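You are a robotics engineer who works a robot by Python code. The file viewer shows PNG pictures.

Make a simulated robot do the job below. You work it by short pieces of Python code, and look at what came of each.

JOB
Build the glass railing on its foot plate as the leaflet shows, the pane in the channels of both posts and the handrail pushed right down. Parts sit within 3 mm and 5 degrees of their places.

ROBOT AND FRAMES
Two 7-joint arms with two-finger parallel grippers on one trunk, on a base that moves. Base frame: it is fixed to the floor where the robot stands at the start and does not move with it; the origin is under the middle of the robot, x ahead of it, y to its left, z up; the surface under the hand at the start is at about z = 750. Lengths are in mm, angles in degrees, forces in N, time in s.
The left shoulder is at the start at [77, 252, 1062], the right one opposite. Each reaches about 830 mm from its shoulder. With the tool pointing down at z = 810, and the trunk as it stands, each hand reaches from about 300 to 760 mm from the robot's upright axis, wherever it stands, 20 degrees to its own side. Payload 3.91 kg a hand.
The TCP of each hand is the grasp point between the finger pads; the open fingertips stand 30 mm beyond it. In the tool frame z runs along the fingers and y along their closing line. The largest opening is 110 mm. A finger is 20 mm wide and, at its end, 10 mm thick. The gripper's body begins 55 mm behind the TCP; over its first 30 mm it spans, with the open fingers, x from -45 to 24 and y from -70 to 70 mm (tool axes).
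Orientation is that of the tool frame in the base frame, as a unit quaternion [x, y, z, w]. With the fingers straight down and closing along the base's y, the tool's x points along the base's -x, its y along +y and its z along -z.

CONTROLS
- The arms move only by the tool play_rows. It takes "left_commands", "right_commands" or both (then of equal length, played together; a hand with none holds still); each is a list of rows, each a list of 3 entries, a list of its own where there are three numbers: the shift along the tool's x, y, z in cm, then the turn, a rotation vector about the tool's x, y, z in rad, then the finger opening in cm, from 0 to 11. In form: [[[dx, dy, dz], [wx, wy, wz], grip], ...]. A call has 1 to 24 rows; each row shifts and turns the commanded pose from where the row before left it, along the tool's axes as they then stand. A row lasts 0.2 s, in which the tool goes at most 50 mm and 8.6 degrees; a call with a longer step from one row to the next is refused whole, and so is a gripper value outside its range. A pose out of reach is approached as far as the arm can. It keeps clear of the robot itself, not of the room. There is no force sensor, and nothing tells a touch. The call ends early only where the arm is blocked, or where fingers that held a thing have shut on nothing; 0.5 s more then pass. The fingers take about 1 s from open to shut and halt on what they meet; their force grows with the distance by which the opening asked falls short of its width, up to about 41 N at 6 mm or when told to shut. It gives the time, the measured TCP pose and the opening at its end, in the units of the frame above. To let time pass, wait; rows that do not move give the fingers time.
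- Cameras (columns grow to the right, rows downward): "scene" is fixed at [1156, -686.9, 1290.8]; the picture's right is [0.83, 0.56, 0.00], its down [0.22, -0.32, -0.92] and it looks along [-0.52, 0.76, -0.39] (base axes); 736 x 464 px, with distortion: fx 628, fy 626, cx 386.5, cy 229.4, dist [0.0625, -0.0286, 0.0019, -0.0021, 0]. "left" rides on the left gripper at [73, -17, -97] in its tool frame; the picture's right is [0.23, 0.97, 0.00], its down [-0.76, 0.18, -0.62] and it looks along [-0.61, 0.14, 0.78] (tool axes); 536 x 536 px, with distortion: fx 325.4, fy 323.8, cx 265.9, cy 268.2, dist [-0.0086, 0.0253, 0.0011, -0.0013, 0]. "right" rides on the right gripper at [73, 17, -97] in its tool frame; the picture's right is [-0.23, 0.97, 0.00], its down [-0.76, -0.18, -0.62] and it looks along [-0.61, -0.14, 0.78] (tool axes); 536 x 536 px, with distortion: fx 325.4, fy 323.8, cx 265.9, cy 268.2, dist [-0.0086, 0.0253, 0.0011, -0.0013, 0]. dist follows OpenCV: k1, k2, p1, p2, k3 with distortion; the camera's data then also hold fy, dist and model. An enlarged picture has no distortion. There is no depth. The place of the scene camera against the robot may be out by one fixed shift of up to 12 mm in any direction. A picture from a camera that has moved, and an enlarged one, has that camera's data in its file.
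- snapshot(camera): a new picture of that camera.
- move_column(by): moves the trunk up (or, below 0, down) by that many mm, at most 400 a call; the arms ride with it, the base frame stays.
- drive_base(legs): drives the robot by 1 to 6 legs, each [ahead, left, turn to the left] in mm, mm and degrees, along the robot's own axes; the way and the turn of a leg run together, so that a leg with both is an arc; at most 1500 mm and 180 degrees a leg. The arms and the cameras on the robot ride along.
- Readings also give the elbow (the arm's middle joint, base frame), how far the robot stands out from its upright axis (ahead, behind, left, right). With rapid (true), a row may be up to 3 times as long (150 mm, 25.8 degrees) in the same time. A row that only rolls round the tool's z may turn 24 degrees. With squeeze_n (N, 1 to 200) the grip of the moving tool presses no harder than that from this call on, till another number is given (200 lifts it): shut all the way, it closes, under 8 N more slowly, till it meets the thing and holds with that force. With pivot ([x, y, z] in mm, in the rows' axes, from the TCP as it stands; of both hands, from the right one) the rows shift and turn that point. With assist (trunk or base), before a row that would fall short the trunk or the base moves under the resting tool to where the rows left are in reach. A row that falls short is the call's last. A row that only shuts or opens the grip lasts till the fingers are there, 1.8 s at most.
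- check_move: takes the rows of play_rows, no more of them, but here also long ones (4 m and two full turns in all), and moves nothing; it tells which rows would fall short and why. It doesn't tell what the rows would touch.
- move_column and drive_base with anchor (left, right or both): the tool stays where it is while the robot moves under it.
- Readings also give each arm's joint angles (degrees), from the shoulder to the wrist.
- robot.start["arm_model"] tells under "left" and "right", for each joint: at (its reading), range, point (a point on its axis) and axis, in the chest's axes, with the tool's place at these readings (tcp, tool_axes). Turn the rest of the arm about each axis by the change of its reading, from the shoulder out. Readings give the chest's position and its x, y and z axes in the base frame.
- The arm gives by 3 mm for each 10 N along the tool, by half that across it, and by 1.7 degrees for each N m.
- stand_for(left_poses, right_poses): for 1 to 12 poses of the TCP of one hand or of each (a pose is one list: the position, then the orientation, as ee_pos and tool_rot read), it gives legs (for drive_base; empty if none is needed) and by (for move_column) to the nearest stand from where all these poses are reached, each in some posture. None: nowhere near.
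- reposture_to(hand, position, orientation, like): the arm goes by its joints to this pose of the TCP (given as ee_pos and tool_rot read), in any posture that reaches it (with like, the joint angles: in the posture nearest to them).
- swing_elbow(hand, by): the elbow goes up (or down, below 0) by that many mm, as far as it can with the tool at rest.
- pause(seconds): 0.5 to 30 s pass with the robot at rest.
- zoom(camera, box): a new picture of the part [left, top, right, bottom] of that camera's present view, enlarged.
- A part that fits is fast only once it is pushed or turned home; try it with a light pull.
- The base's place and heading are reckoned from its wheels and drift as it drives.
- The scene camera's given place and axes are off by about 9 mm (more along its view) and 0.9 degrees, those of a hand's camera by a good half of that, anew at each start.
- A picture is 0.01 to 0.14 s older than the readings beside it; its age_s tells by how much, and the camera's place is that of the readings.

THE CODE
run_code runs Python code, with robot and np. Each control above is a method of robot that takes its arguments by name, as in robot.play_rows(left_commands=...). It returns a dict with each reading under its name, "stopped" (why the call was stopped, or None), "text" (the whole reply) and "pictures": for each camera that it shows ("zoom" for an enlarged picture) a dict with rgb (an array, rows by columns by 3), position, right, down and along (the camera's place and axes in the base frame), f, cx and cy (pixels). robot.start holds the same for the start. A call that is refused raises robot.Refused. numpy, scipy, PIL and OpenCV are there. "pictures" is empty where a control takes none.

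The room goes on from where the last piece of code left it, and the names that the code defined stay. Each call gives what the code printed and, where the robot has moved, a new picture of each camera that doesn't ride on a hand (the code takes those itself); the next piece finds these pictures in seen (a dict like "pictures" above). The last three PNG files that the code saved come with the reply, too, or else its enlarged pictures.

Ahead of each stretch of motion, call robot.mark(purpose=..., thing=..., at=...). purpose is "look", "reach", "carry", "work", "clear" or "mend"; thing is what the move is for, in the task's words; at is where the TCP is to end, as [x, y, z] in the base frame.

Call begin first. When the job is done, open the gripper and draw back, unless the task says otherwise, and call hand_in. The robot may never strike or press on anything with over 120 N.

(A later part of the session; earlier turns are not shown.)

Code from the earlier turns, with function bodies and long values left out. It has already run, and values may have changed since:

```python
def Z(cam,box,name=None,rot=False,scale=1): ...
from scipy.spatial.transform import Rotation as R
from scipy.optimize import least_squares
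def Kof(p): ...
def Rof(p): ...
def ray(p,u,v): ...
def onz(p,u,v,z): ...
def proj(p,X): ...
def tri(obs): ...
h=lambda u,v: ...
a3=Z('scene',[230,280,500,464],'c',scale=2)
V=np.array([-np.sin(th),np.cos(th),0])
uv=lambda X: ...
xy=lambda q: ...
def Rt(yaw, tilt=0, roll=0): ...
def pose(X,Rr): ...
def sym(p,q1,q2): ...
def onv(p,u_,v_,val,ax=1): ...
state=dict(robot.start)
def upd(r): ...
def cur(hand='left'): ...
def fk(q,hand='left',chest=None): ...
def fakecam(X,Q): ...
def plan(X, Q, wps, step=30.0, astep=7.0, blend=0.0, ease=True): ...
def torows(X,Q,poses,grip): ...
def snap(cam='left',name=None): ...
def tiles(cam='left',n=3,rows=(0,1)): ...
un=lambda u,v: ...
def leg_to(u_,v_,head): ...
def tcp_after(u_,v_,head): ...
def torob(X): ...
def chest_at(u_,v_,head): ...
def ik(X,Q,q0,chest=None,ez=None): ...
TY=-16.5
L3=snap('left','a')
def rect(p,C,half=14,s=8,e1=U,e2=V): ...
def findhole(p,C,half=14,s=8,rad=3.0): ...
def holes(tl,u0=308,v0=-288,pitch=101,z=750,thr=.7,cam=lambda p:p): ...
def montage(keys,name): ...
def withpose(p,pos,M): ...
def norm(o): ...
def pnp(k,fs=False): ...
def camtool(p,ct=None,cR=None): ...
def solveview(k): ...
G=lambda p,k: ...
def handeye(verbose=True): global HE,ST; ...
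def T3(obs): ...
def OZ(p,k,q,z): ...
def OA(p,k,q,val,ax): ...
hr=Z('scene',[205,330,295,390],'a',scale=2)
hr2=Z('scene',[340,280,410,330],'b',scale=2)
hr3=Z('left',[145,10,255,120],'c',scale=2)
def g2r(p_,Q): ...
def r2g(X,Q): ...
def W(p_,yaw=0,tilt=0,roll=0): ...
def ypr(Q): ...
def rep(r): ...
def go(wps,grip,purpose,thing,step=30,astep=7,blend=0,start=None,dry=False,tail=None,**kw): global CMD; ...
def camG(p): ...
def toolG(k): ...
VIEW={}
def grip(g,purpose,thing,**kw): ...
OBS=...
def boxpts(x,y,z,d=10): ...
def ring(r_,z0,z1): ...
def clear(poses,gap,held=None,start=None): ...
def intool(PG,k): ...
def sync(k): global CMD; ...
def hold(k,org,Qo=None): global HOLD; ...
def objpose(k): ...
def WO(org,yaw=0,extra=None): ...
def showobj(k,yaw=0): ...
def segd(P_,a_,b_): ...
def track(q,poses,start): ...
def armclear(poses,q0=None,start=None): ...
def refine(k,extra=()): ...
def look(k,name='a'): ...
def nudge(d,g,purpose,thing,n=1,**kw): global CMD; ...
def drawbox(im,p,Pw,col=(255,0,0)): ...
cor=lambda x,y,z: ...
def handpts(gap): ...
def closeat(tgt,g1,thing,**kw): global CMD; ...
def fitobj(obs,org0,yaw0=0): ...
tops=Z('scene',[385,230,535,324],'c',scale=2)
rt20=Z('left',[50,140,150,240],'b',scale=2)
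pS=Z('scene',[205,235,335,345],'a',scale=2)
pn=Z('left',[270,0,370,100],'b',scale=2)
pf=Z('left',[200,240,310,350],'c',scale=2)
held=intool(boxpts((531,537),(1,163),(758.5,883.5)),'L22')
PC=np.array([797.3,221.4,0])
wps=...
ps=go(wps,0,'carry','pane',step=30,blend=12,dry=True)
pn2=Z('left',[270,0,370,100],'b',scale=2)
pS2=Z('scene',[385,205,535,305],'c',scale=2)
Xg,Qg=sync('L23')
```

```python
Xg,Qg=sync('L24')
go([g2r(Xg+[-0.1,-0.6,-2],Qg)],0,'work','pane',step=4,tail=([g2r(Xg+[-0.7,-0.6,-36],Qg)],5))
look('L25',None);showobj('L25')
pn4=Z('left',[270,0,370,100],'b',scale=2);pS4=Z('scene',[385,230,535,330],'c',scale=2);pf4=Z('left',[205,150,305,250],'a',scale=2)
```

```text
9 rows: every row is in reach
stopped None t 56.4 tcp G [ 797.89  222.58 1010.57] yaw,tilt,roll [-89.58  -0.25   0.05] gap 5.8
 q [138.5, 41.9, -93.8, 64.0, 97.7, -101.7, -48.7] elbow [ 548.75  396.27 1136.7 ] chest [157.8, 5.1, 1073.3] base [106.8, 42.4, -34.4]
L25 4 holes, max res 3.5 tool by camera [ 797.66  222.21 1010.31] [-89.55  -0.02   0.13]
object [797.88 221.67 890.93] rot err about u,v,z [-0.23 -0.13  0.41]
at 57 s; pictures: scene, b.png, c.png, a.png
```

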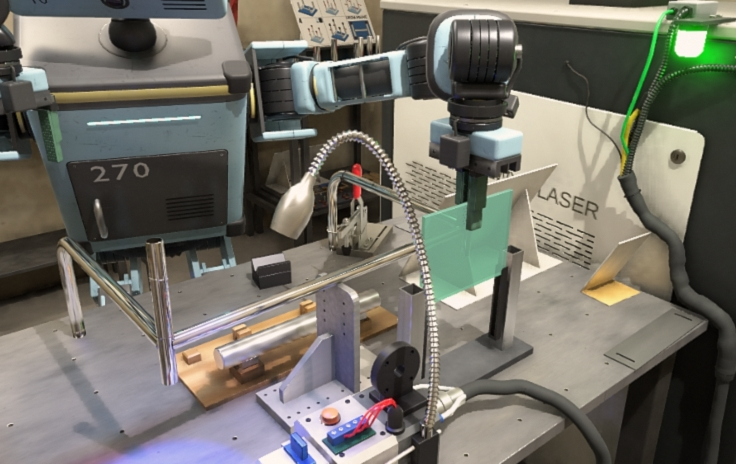

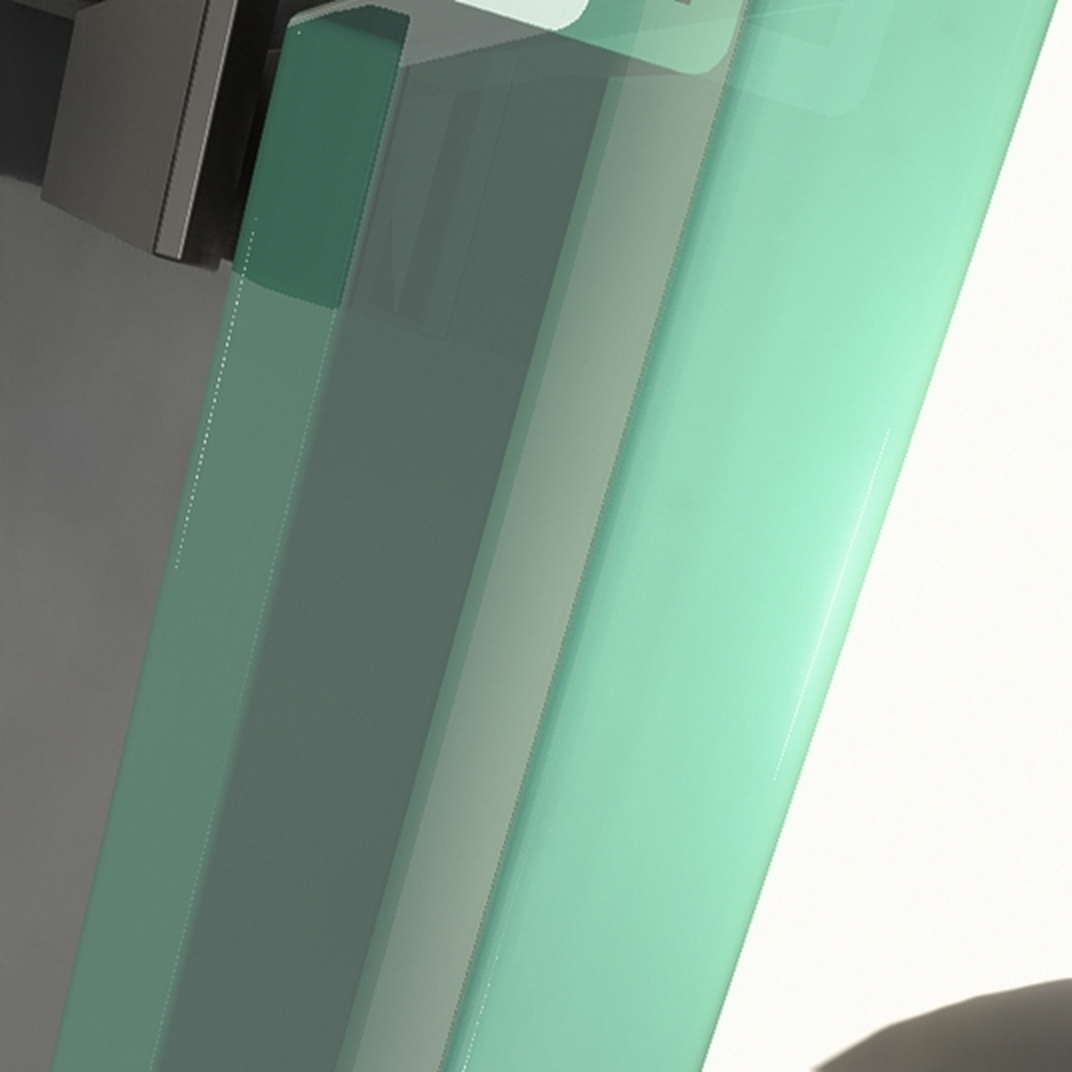

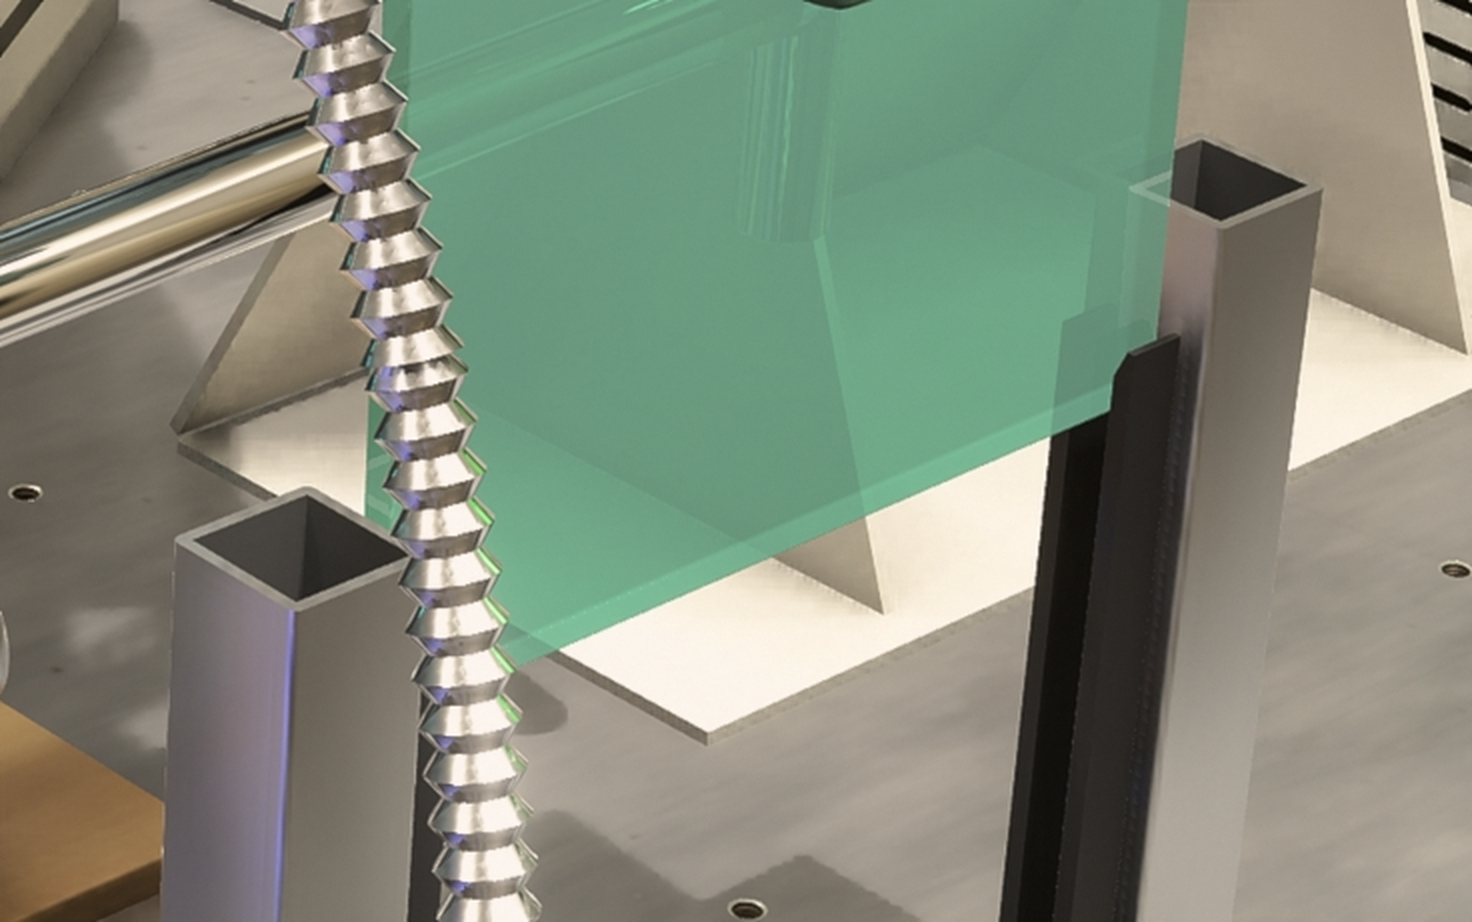

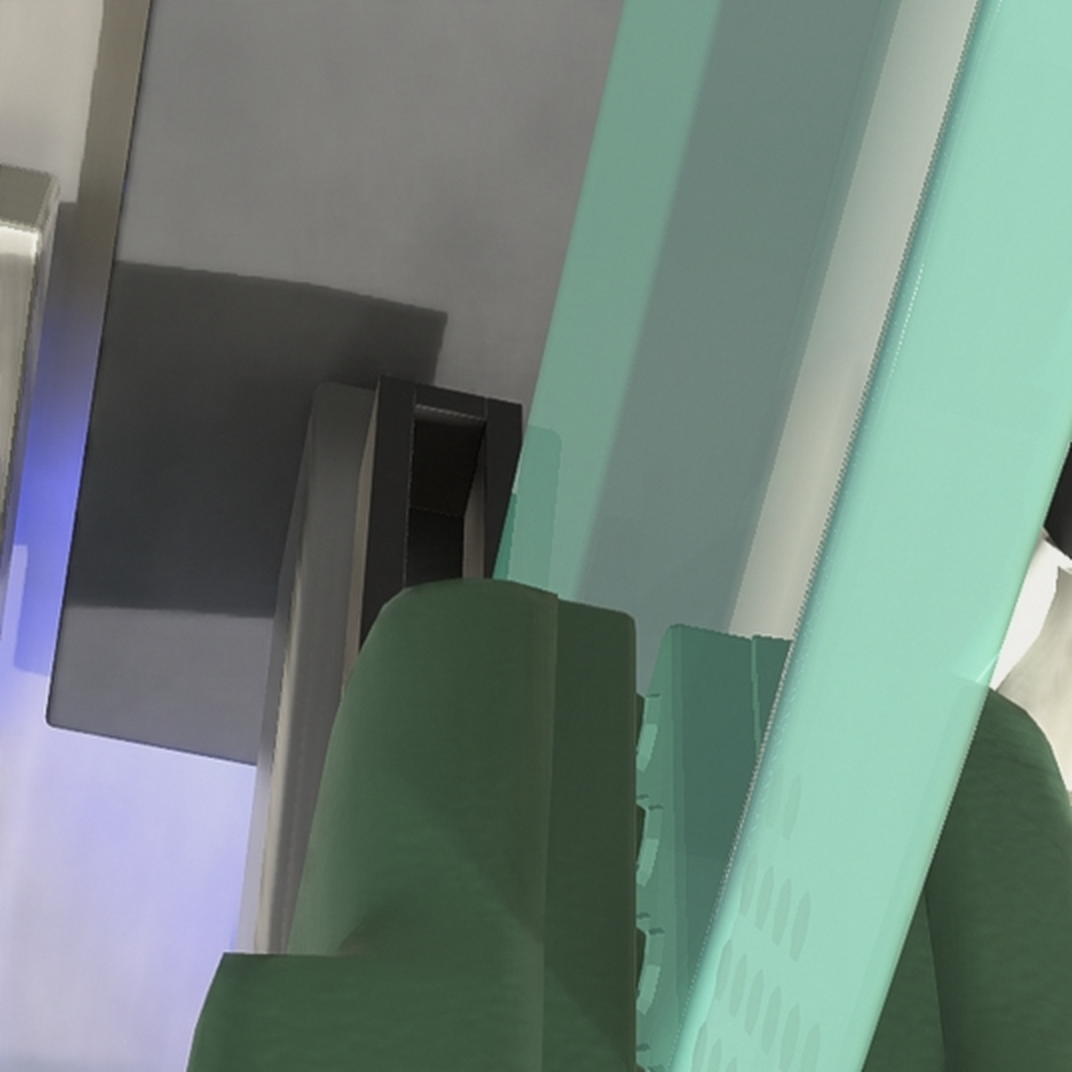

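```python
Xg,Qg=sync('L25')
PB=np.array([794.4,221.2,0])
wps=[WO(PB+[0.5,0,860],0.2),WO(PB+[0,0,784],0.15)]
ps=go(wps,0,'work','pane',step=10,dry=True);clear(ps,6);armclear(ps)
for up in (50,70):
    t_,Ro,pts,_=fk(state['left_joint angles']);q,e=ik(t_,R.from_matrix(Ro),np.array(state['left_joint angles']),None,pts[3][2]+up);print(up,q.round(),fk(q)[2][3][2]);armclear(ps,q)
```

```text
12 rows: every row is in reach
{'cross': (34, 11), 'stubL': (47, 11), 'postR': (56, 11)}
arm {'stubL': (10, 11), 'leaf': (78, 11), 'red': (73, 11)} end q [129.  45. -96.  71.  95. -91. -46.] elbow [ 551.  411. 1090.] limit margin [ 32.  65.  51.  63.  66.  14. 124.]
50 [ 152.   39. -120.   64.  115.  -91.  -52.] 1184.5441685318824
arm {'stubL': (37, 11)} end q [ 144.   42. -123.   71.  111.  -79.  -49.] elbow [ 547.  399. 1144.] limit margin [ 19.  62.  24.  63.  50.  25. 120.]
70 [ 156.   36. -130.   64.  122.  -87.  -54.] 1204.0603869286056
arm {'stubL': (47, 11)} end q [ 149.   39. -133.   71.  118.  -74.  -51.] elbow [ 544.  388. 1165.] limit margin [ 14.  60.  14.  63.  42.  29. 118.]
at 57 s; pictures: scene
```

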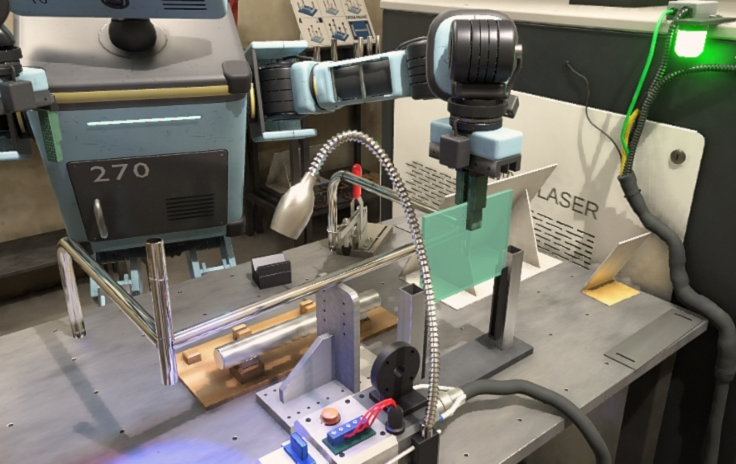

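```python
robot.mark(purpose='work',thing='pane',at=[float(v) for v in cur()[0]])
r=robot.swing_elbow(hand='left',by=45);rep(r)
look('L26',None);showobj('L26');sync('L26')
ps=go(wps,0,'work','pane',step=10,dry=True);armclear(ps)
go([wps[0],WO(PB+[0,0,795],0.15)],0,'work','pane',step=11,tail=([wps[1]],5))
look('L27');showobj('L27')
pS5=Z('scene',[370,225,560,385],'c',scale=2);pf5=Z('left',[270,0,400,130],'b',scale=2)
```

```text
stopped None t 57.8 tcp G [ 797.82  222.46 1010.57] yaw,tilt,roll [-89.58  -0.25   0.05] gap 5.8
 q [150.3, 39.4, -117.0, 64.0, 112.6, -92.2, -51.4] elbow [ 537.67  391.43 1178.1 ] chest [158.0, 5.0, 1072.8] base [106.8, 42.4, -34.4]
L26 4 holes, max res 4.1 tool by camera [ 797.43  221.95 1010.61] [-89.57  -0.05   0.13]
object [797.64 221.49 891.23] rot err about u,v,z [-0.2  -0.12  0.38]
12 rows: every row is in reach
arm {'stubL': (34, 11)} end q [ 142.   42. -120.   71.  109.  -80.  -48.] elbow [ 548.  401. 1137.] limit margin [ 20.  63.  27.  63.  52.  23. 121.]
14 rows: every row is in reach
stopped None t 60.8 tcp G [796.16 222.08 907.37] yaw,tilt,roll [-89.99  -0.09   0.07] gap 5.8
 q [142.2, 42.5, -119.2, 71.0, 108.9, -80.7, -48.4] elbow [ 544.39  403.95 1135.5 ] chest [157.4, 4.9, 1073.0] base [106.8, 42.4, -34.5]
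L27 3 holes, max res 1.0 tool by camera [795.43 221.66 907.26] [-90.05   0.01  -0.02]
object [795.32 221.06 787.89] rot err about u,v,z [-0.26  0.02 -0.1 ]
at 62 s; pictures: scene, a.png, c.png, b.png
```

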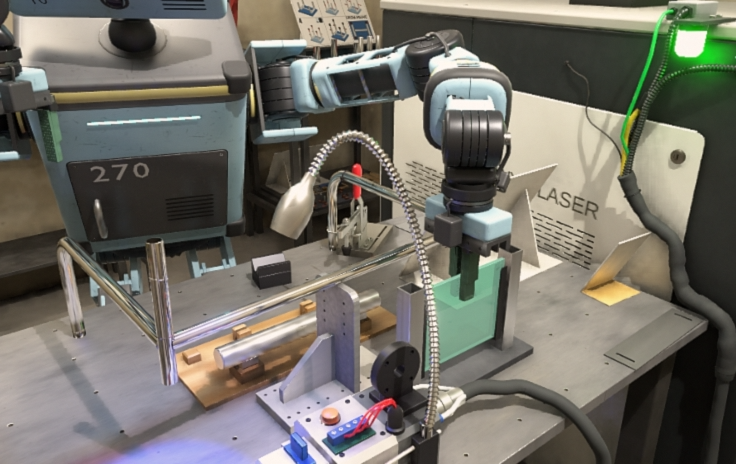

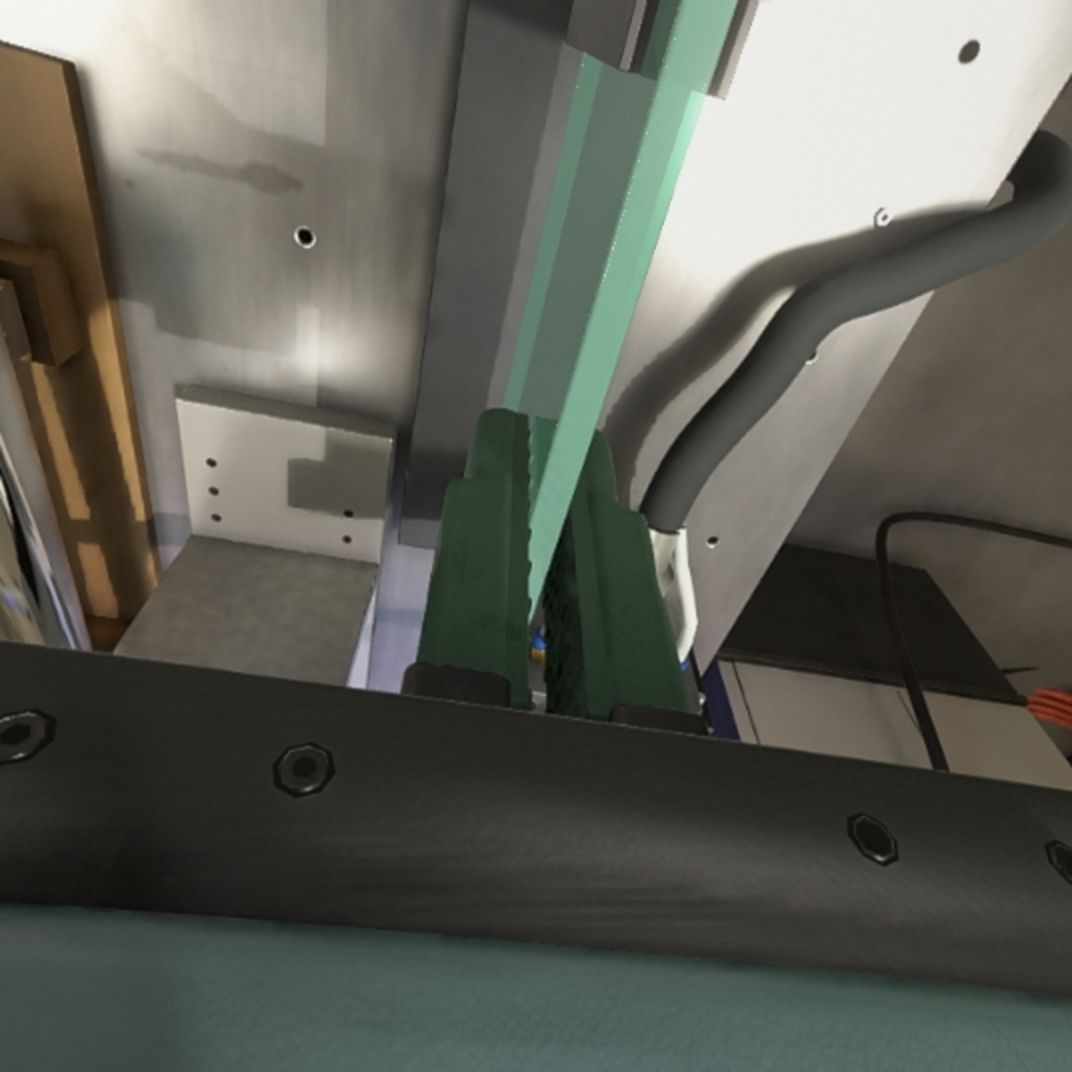

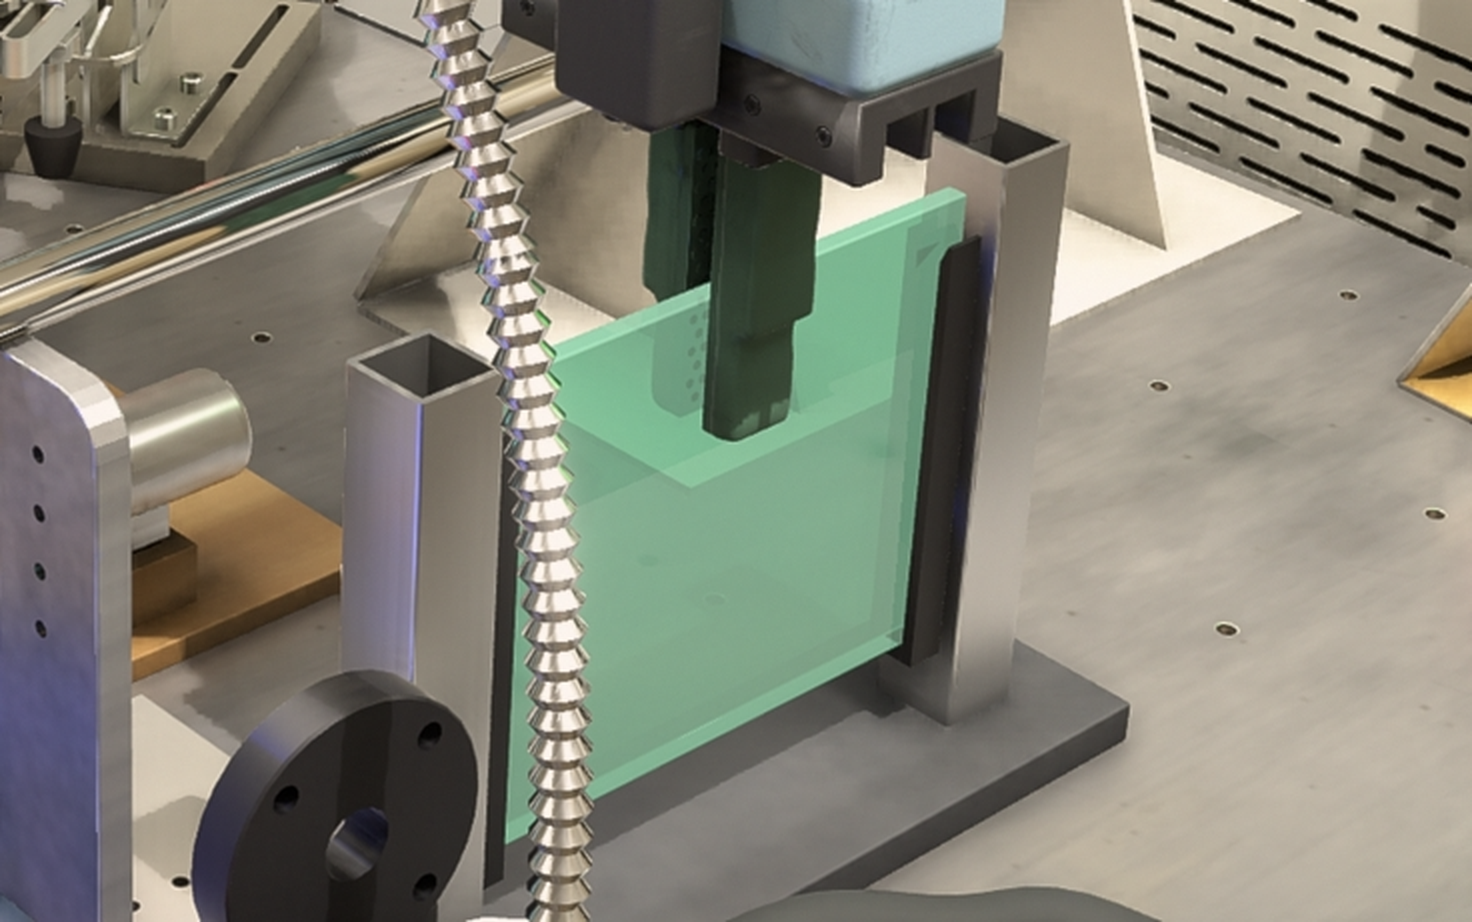

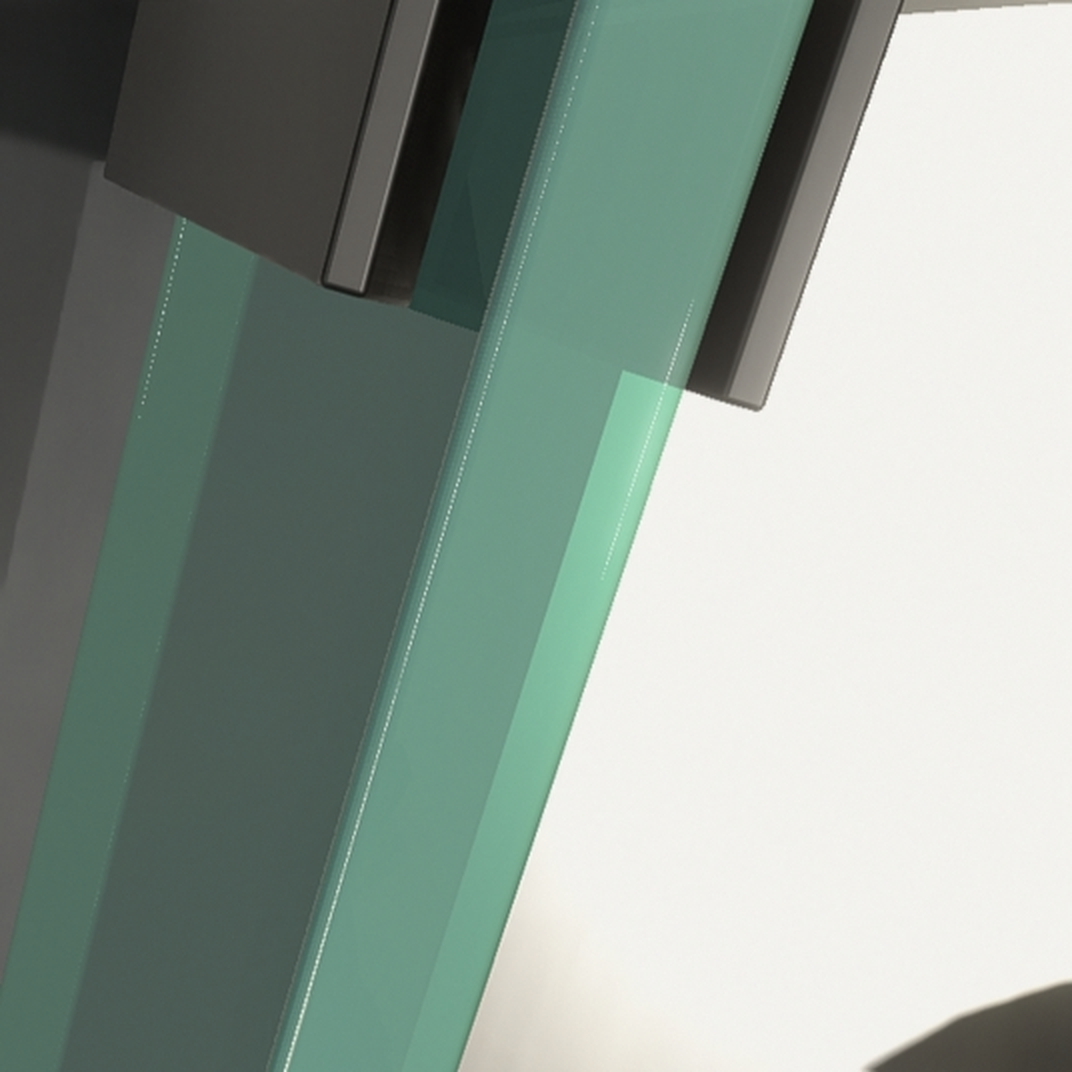

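```python
grip(4.8,'clear','pane',squeeze_n=200)
look('L28',None);Xg,Qg=sync('L28')
print('fixture near edge',OZ(VIEW['L21'],'L21',(899,416),765),OZ(VIEW['L21'],'L21',(884,437),765),OZ(hr3,'L3',(462,760),750),T3([(hr3,'L3',(443,823)),(a3,'S',(190,567))]))
o,Qo=fitobj([(hr,'S',(622,599),(12.5,-107.5,0)),(hr,'S',(866,499),(12.5,-82.5,0)),(hr2,'S',(578,695),(12.5,107.5,0)),(hr3,'L3',(502,278),(-12.5,-107.5,0)),(hr3,'L3',(774,370),(-12.5,-82.5,0))],(609,82,778))
print('collar top',OA(hr,'S',(613,493),o[0]+12.5,0))
# tube axis from silhouettes
def linedist(p,k,q,u_,z_):
    o_,r_=ray(G(p,k),*h(*q));n=np.cross(r_,V);n/=np.linalg.norm(n);return abs((xy([u_,0,z_])-o_)@n)
sil=[(hr,'S',(700,88)),(hr,'S',(1100,302)),(hr3,'L3',(1000,518)),(hr3,'L3',(800,865)),(hr2,'S',(550,203)),(hr2,'S',(700,537))]
s_=least_squares(lambda x:[linedist(*a_,x[0],x[1])-x[2] for a_ in sil],[609,802,15]);print('axis u,z,r',s_.x,s_.fun)
HRo,HRq,HRa=o,Qo,s_.x
OBS['rail']=[((HRa[0],-50,HRa[1]),(HRa[0],214,HRa[1]),HRa[2])];OBS['fix']=[((u_,77,760),(u_,77,908),6) for u_ in range(674,750,8)]
OBS['pane']=[((795,v_,790),(795,v_,909),3.5) for v_ in range(143,300,12)]
def WR(p_,lean): return g2r(p_,R.from_rotvec(-V*np.radians(lean))*Rt(TY-90))
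for lean in (8,12):
    ax=np.array([-np.sin(np.radians(lean)),0,np.cos(np.radians(lean))]);gp=np.array([HRa[0],HRo[1],HRa[1]])+ax*8
    wps=[g2r(Xg+[0,0,85],Qg),WR((690,150,1000),lean/2),WR(gp+ax*150,lean),WR(gp,lean)]
    ps=go(wps,4.8,'reach','handrail',step=32,blend=16,dry=True);clear(ps,48);armclear(ps)
```

```text
stopped None t 62.3 tcp G [794.8  222.11 906.07] yaw,tilt,roll [-89.99  -0.32  -0.05] gap 48.0
 q [141.9, 42.4, -119.2, 71.0, 108.8, -80.7, -48.5] elbow [ 548.3   403.44 1134.9 ] chest [157.6, 5.0, 1073.0] base [106.7, 42.4, -34.4]
L28 2 holes, max res 2.6 tool by camera [794.78 221.51 904.32] [-90.04  -0.27  -0.06]
fixture near edge [669.68  78.14 765.  ] [669.18  69.27 765.  ] [671.04 -29.56 750.  ] (array([668.08, -28.77, 765.  ]), [0.2, 0.2])
fit [614.08  82.06 778.16] rot [-0.11 -1.06  0.17] rms mrad 0.18
collar top [626.58 -25.2  789.73]
axis u,z,r [613.97 799.4   15.88] [-0.09 -0.08  0.22  0.22 -0.14 -0.13]
17 rows: every row is in reach
{'cross': (27, 8), 'stubL': (47, 0), 'fix': (7, 16), 'rail': (8, 15), 'postR': (60, 0), 'pane': (20, 0)}
arm {'cross': (76, 16), 'stubL': (46, 0), 'fix': (56, 16)} end q [ 141.   34. -126.  113.   87.  -62.    5.] elbow [ 561.  354. 1140.] limit margin [ 13.  57.  21.  27.  53.  26. 123.]
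17 rows: every row is in reach
{'cross': (27, 4), 'stubL': (47, 0), 'fix': (12, 16), 'rail': (8, 15), 'postR': (60, 0), 'pane': (20, 0)}
arm {'stubL': (46, 0), 'fix': (65, 16)} end q [ 142.   33. -126.  115.   81.  -62.   11.] elbow [ 561.  352. 1143.] limit margin [ 12.  56.  21.  23.  53.  26. 123.]
at 62 s; pictures: scene, 446_zoom.png, 447_zoom.png, 448_zoom.png
```

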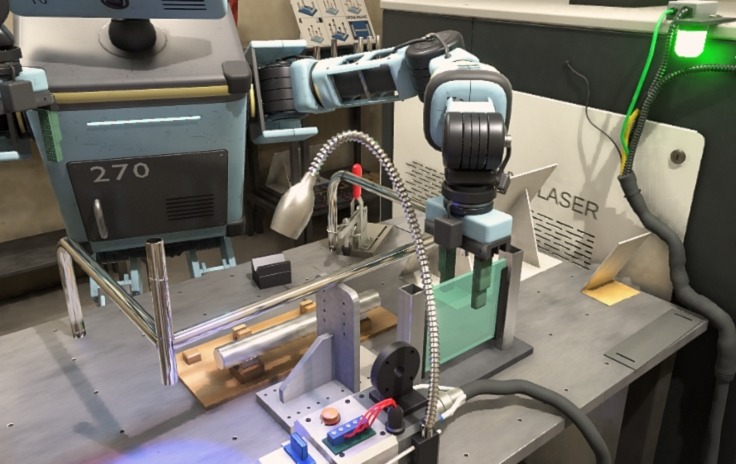

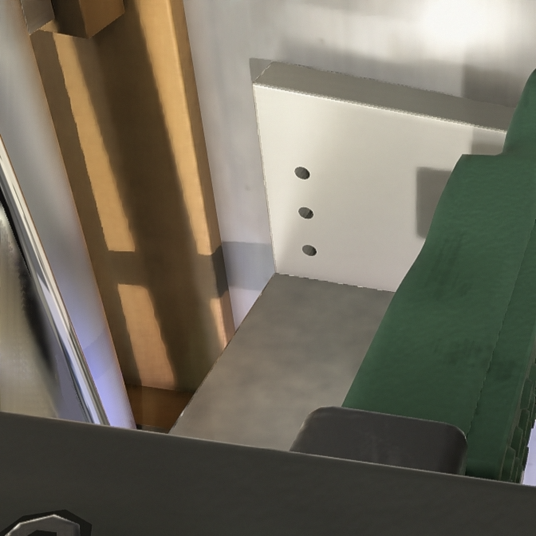

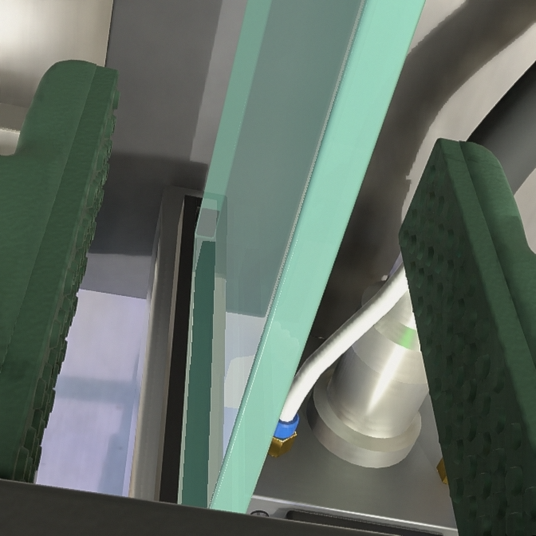

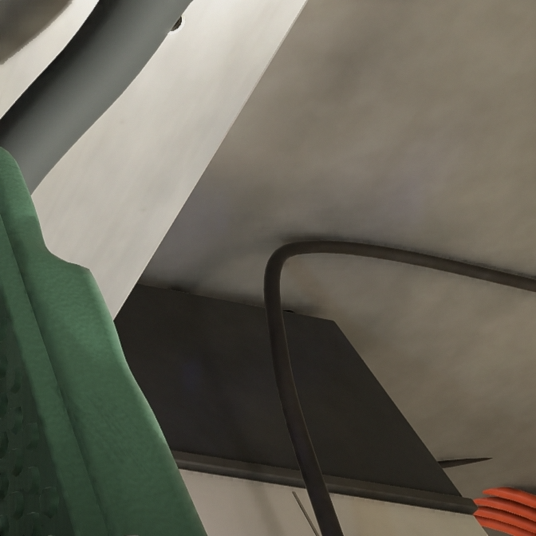

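```python
lean=13
ax=np.array([-np.sin(np.radians(lean)),0,np.cos(np.radians(lean))]);gp=np.array([HRa[0],HRo[1],HRa[1]])+ax*8
wps=[g2r(Xg+[0,0,85],Qg),WR((690,150,1002),lean/2),WR(gp+ax*150,lean),WR(gp,lean)]
ps=go(wps,4.8,'reach','handrail',step=32,blend=16,dry=True);clear(ps,48)
go(wps,4.8,'reach','handrail',step=30,blend=16)
look('L29');print('target',gp)
hs=Z('scene',[200,230,420,400],'b',scale=2);tops2=Z('scene',[385,230,535,324],'c',scale=2)
```

```text
17 rows: every row is in reach
{'cross': (28, 4), 'stubL': (47, 0), 'fix': (14, 16), 'rail': (8, 15), 'postR': (60, 0), 'pane': (20, 0)}
18 rows: every row is in reach
stopped None t 66.4 tcp G [609.2   81.92 807.27] yaw,tilt,roll [-90.16  -0.14  13.02] gap 48.0
 q [137.1, 35.7, -120.2, 116.5, 77.7, -67.6, 11.0] elbow [ 563.04  364.21 1119.2 ] chest [156.9, 5.3, 1072.6] base [106.8, 42.4, -34.4]
L29 0 holes, max res 0.0 tool by camera [609.2   81.92 807.27] [-90.16  -0.14  13.02]
target [612.17  82.06 807.19]
at 66 s; pictures: scene, a.png, b.png, c.png
```

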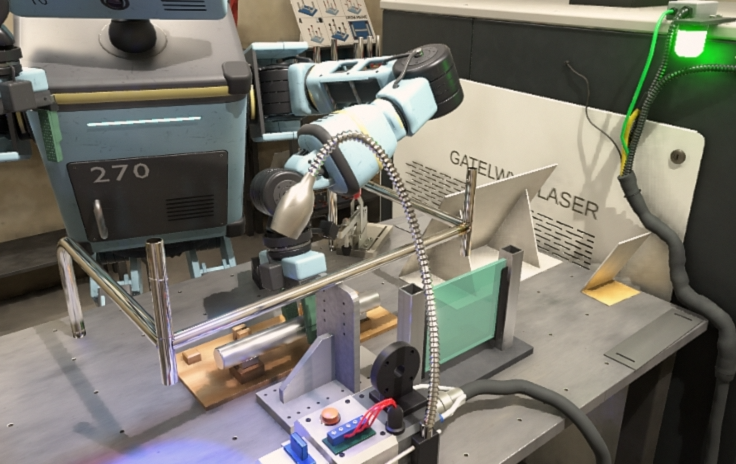

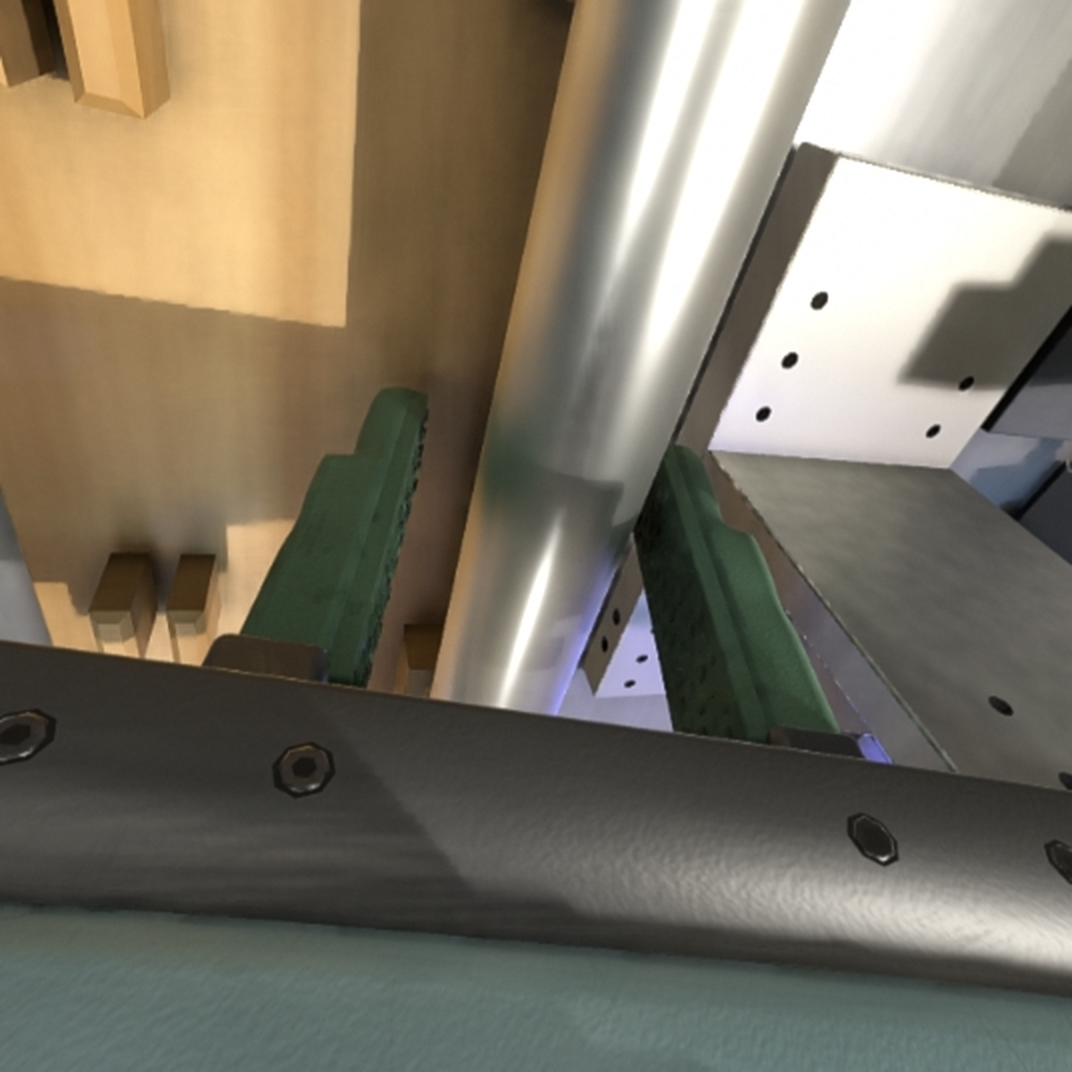

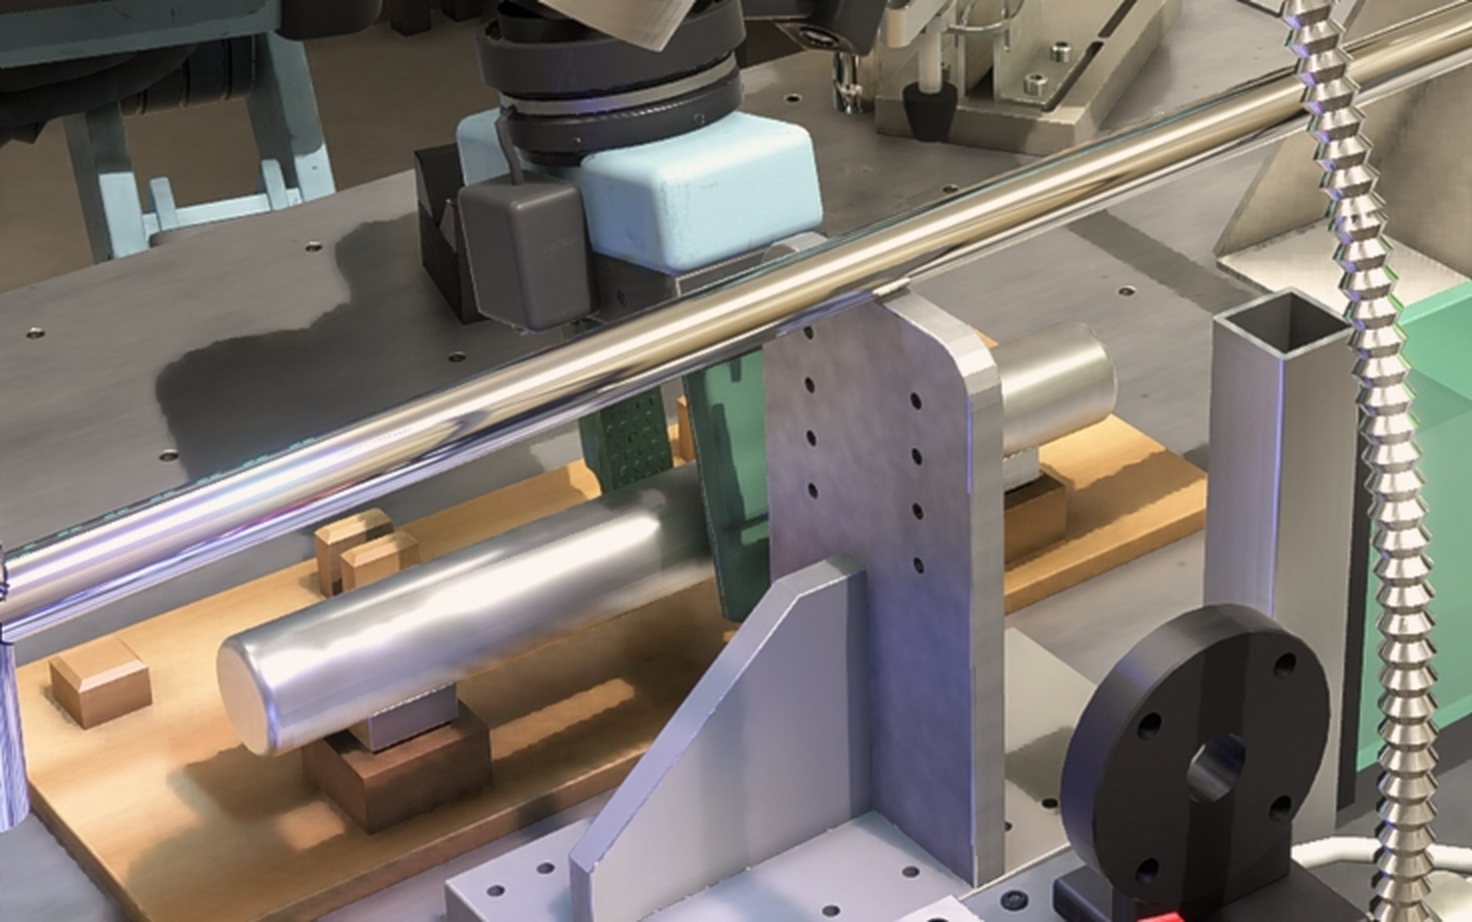

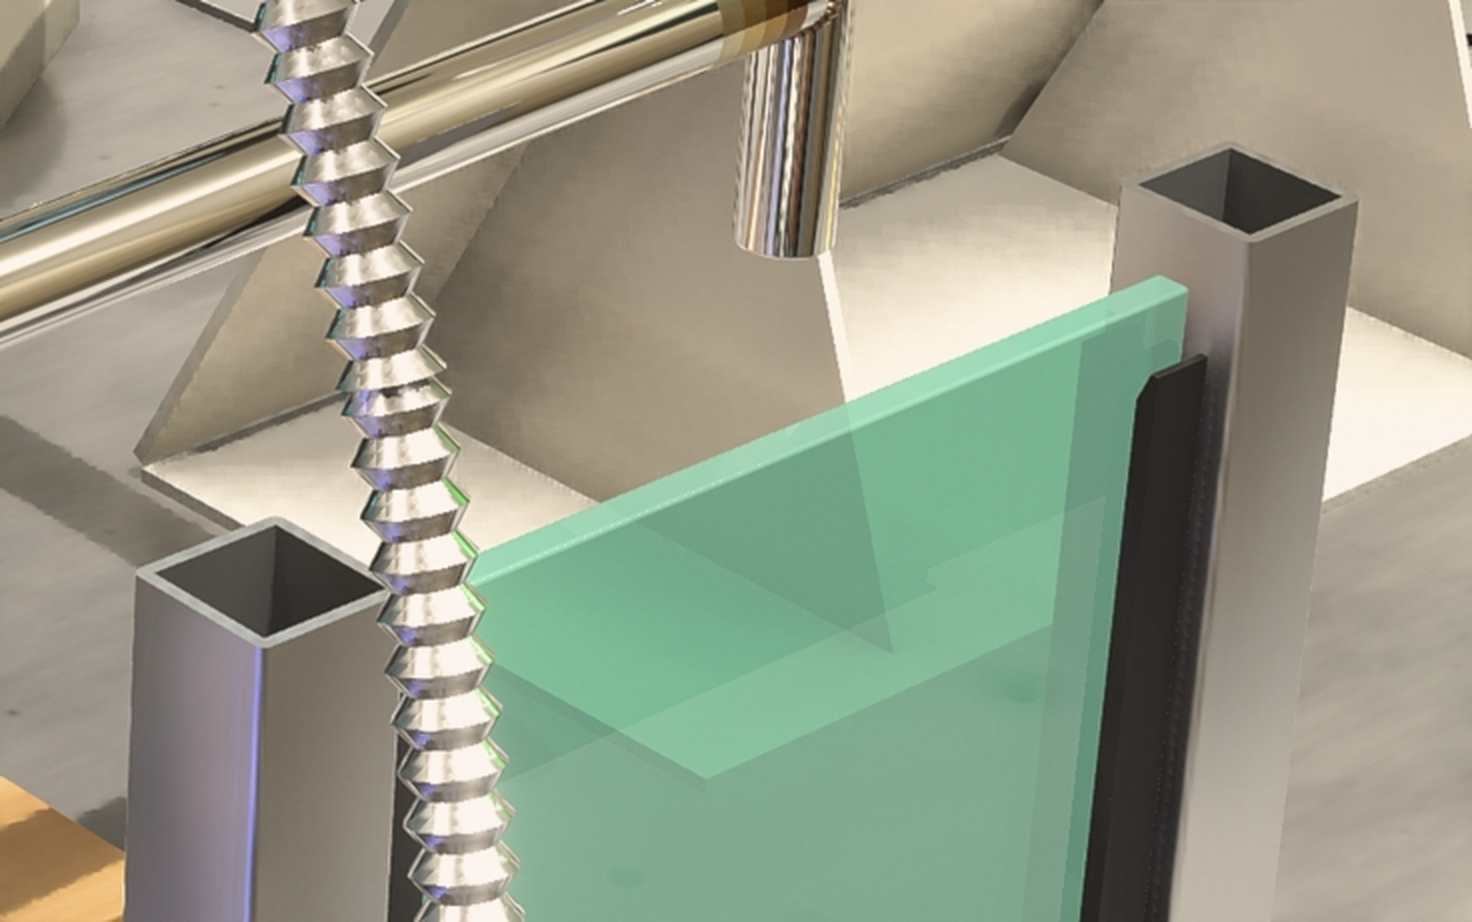

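```python
FH=[]
for qs in zip([(223,76),(229,124),(235,167),(389,166),(388,206)],[(211,462),(213,491),(216,517),(348,513),(346,539)],[(1004,304),(973,349),(945,390),None,None],[(633,284),(609,277),(586,269),(578,344),None]):
    X_,e=T3([(VIEW.get(k,L3),k,q) for k,q in zip(['L7','L27','L21','L3'],qs) if q]);FH.append(X_);print(X_,e)
refine('L29',[]);p=VIEW['L29']
print([OZ(p,'L29',q,f_[2])-f_ for q,f_ in zip([(819,300),(789,360),(763,414),(966,383),(933,431)],FH)])
Xg,Qg=sync('L29')
closeat(g2r(Xg+[2.2,0,0],Qg),4.0,'handrail')
look('L30');hs1=Z('scene',[205,330,295,390],'b',scale=2);hs2=Z('scene',[340,280,410,330],'c',scale=2)
```

```text
[678.85 120.82 765.32] [0.3, 0.5, 0.4, 0.4]
[678.79 105.7  765.49] [0.4, 0.6, 0.3, 0.5]
[678.82  90.8  765.12] [0.4, 0.5, 0.5, 0.4]
[736.75 106.21 765.42] [0.2, 0.3, 0.3]
[736.99  91.6  766.18] [0.5, 0.5]
L29 0 holes, max res 0.0 tool by camera [609.2   81.92 807.27] [-90.16  -0.14  13.02]
[array([0.64, 0.06, 0.  ]), array([0.53, 0.2 , 0.  ]), array([ 1.05, -0.23,  0.  ]), array([1.02, 0.01, 0.  ]), array([-0.01, -0.24,  0.  ])]
stopped None t 67.4 tcp G [612.46  82.55 807.07] yaw,tilt,roll [-90.16  -0.14  13.02] gap 31.2
 q [137.0, 35.9, -120.1, 116.0, 77.8, -67.5, 10.3] elbow [ 563.6   365.52 1119.1 ] chest [156.9, 5.3, 1072.6] base [106.8, 42.4, -34.4]
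L30 0 holes, max res 0.0 tool by camera [612.46  82.55 807.07] [-90.16  -0.14  13.02]
at 67 s; pictures: scene, a.png, b.png, c.png
```

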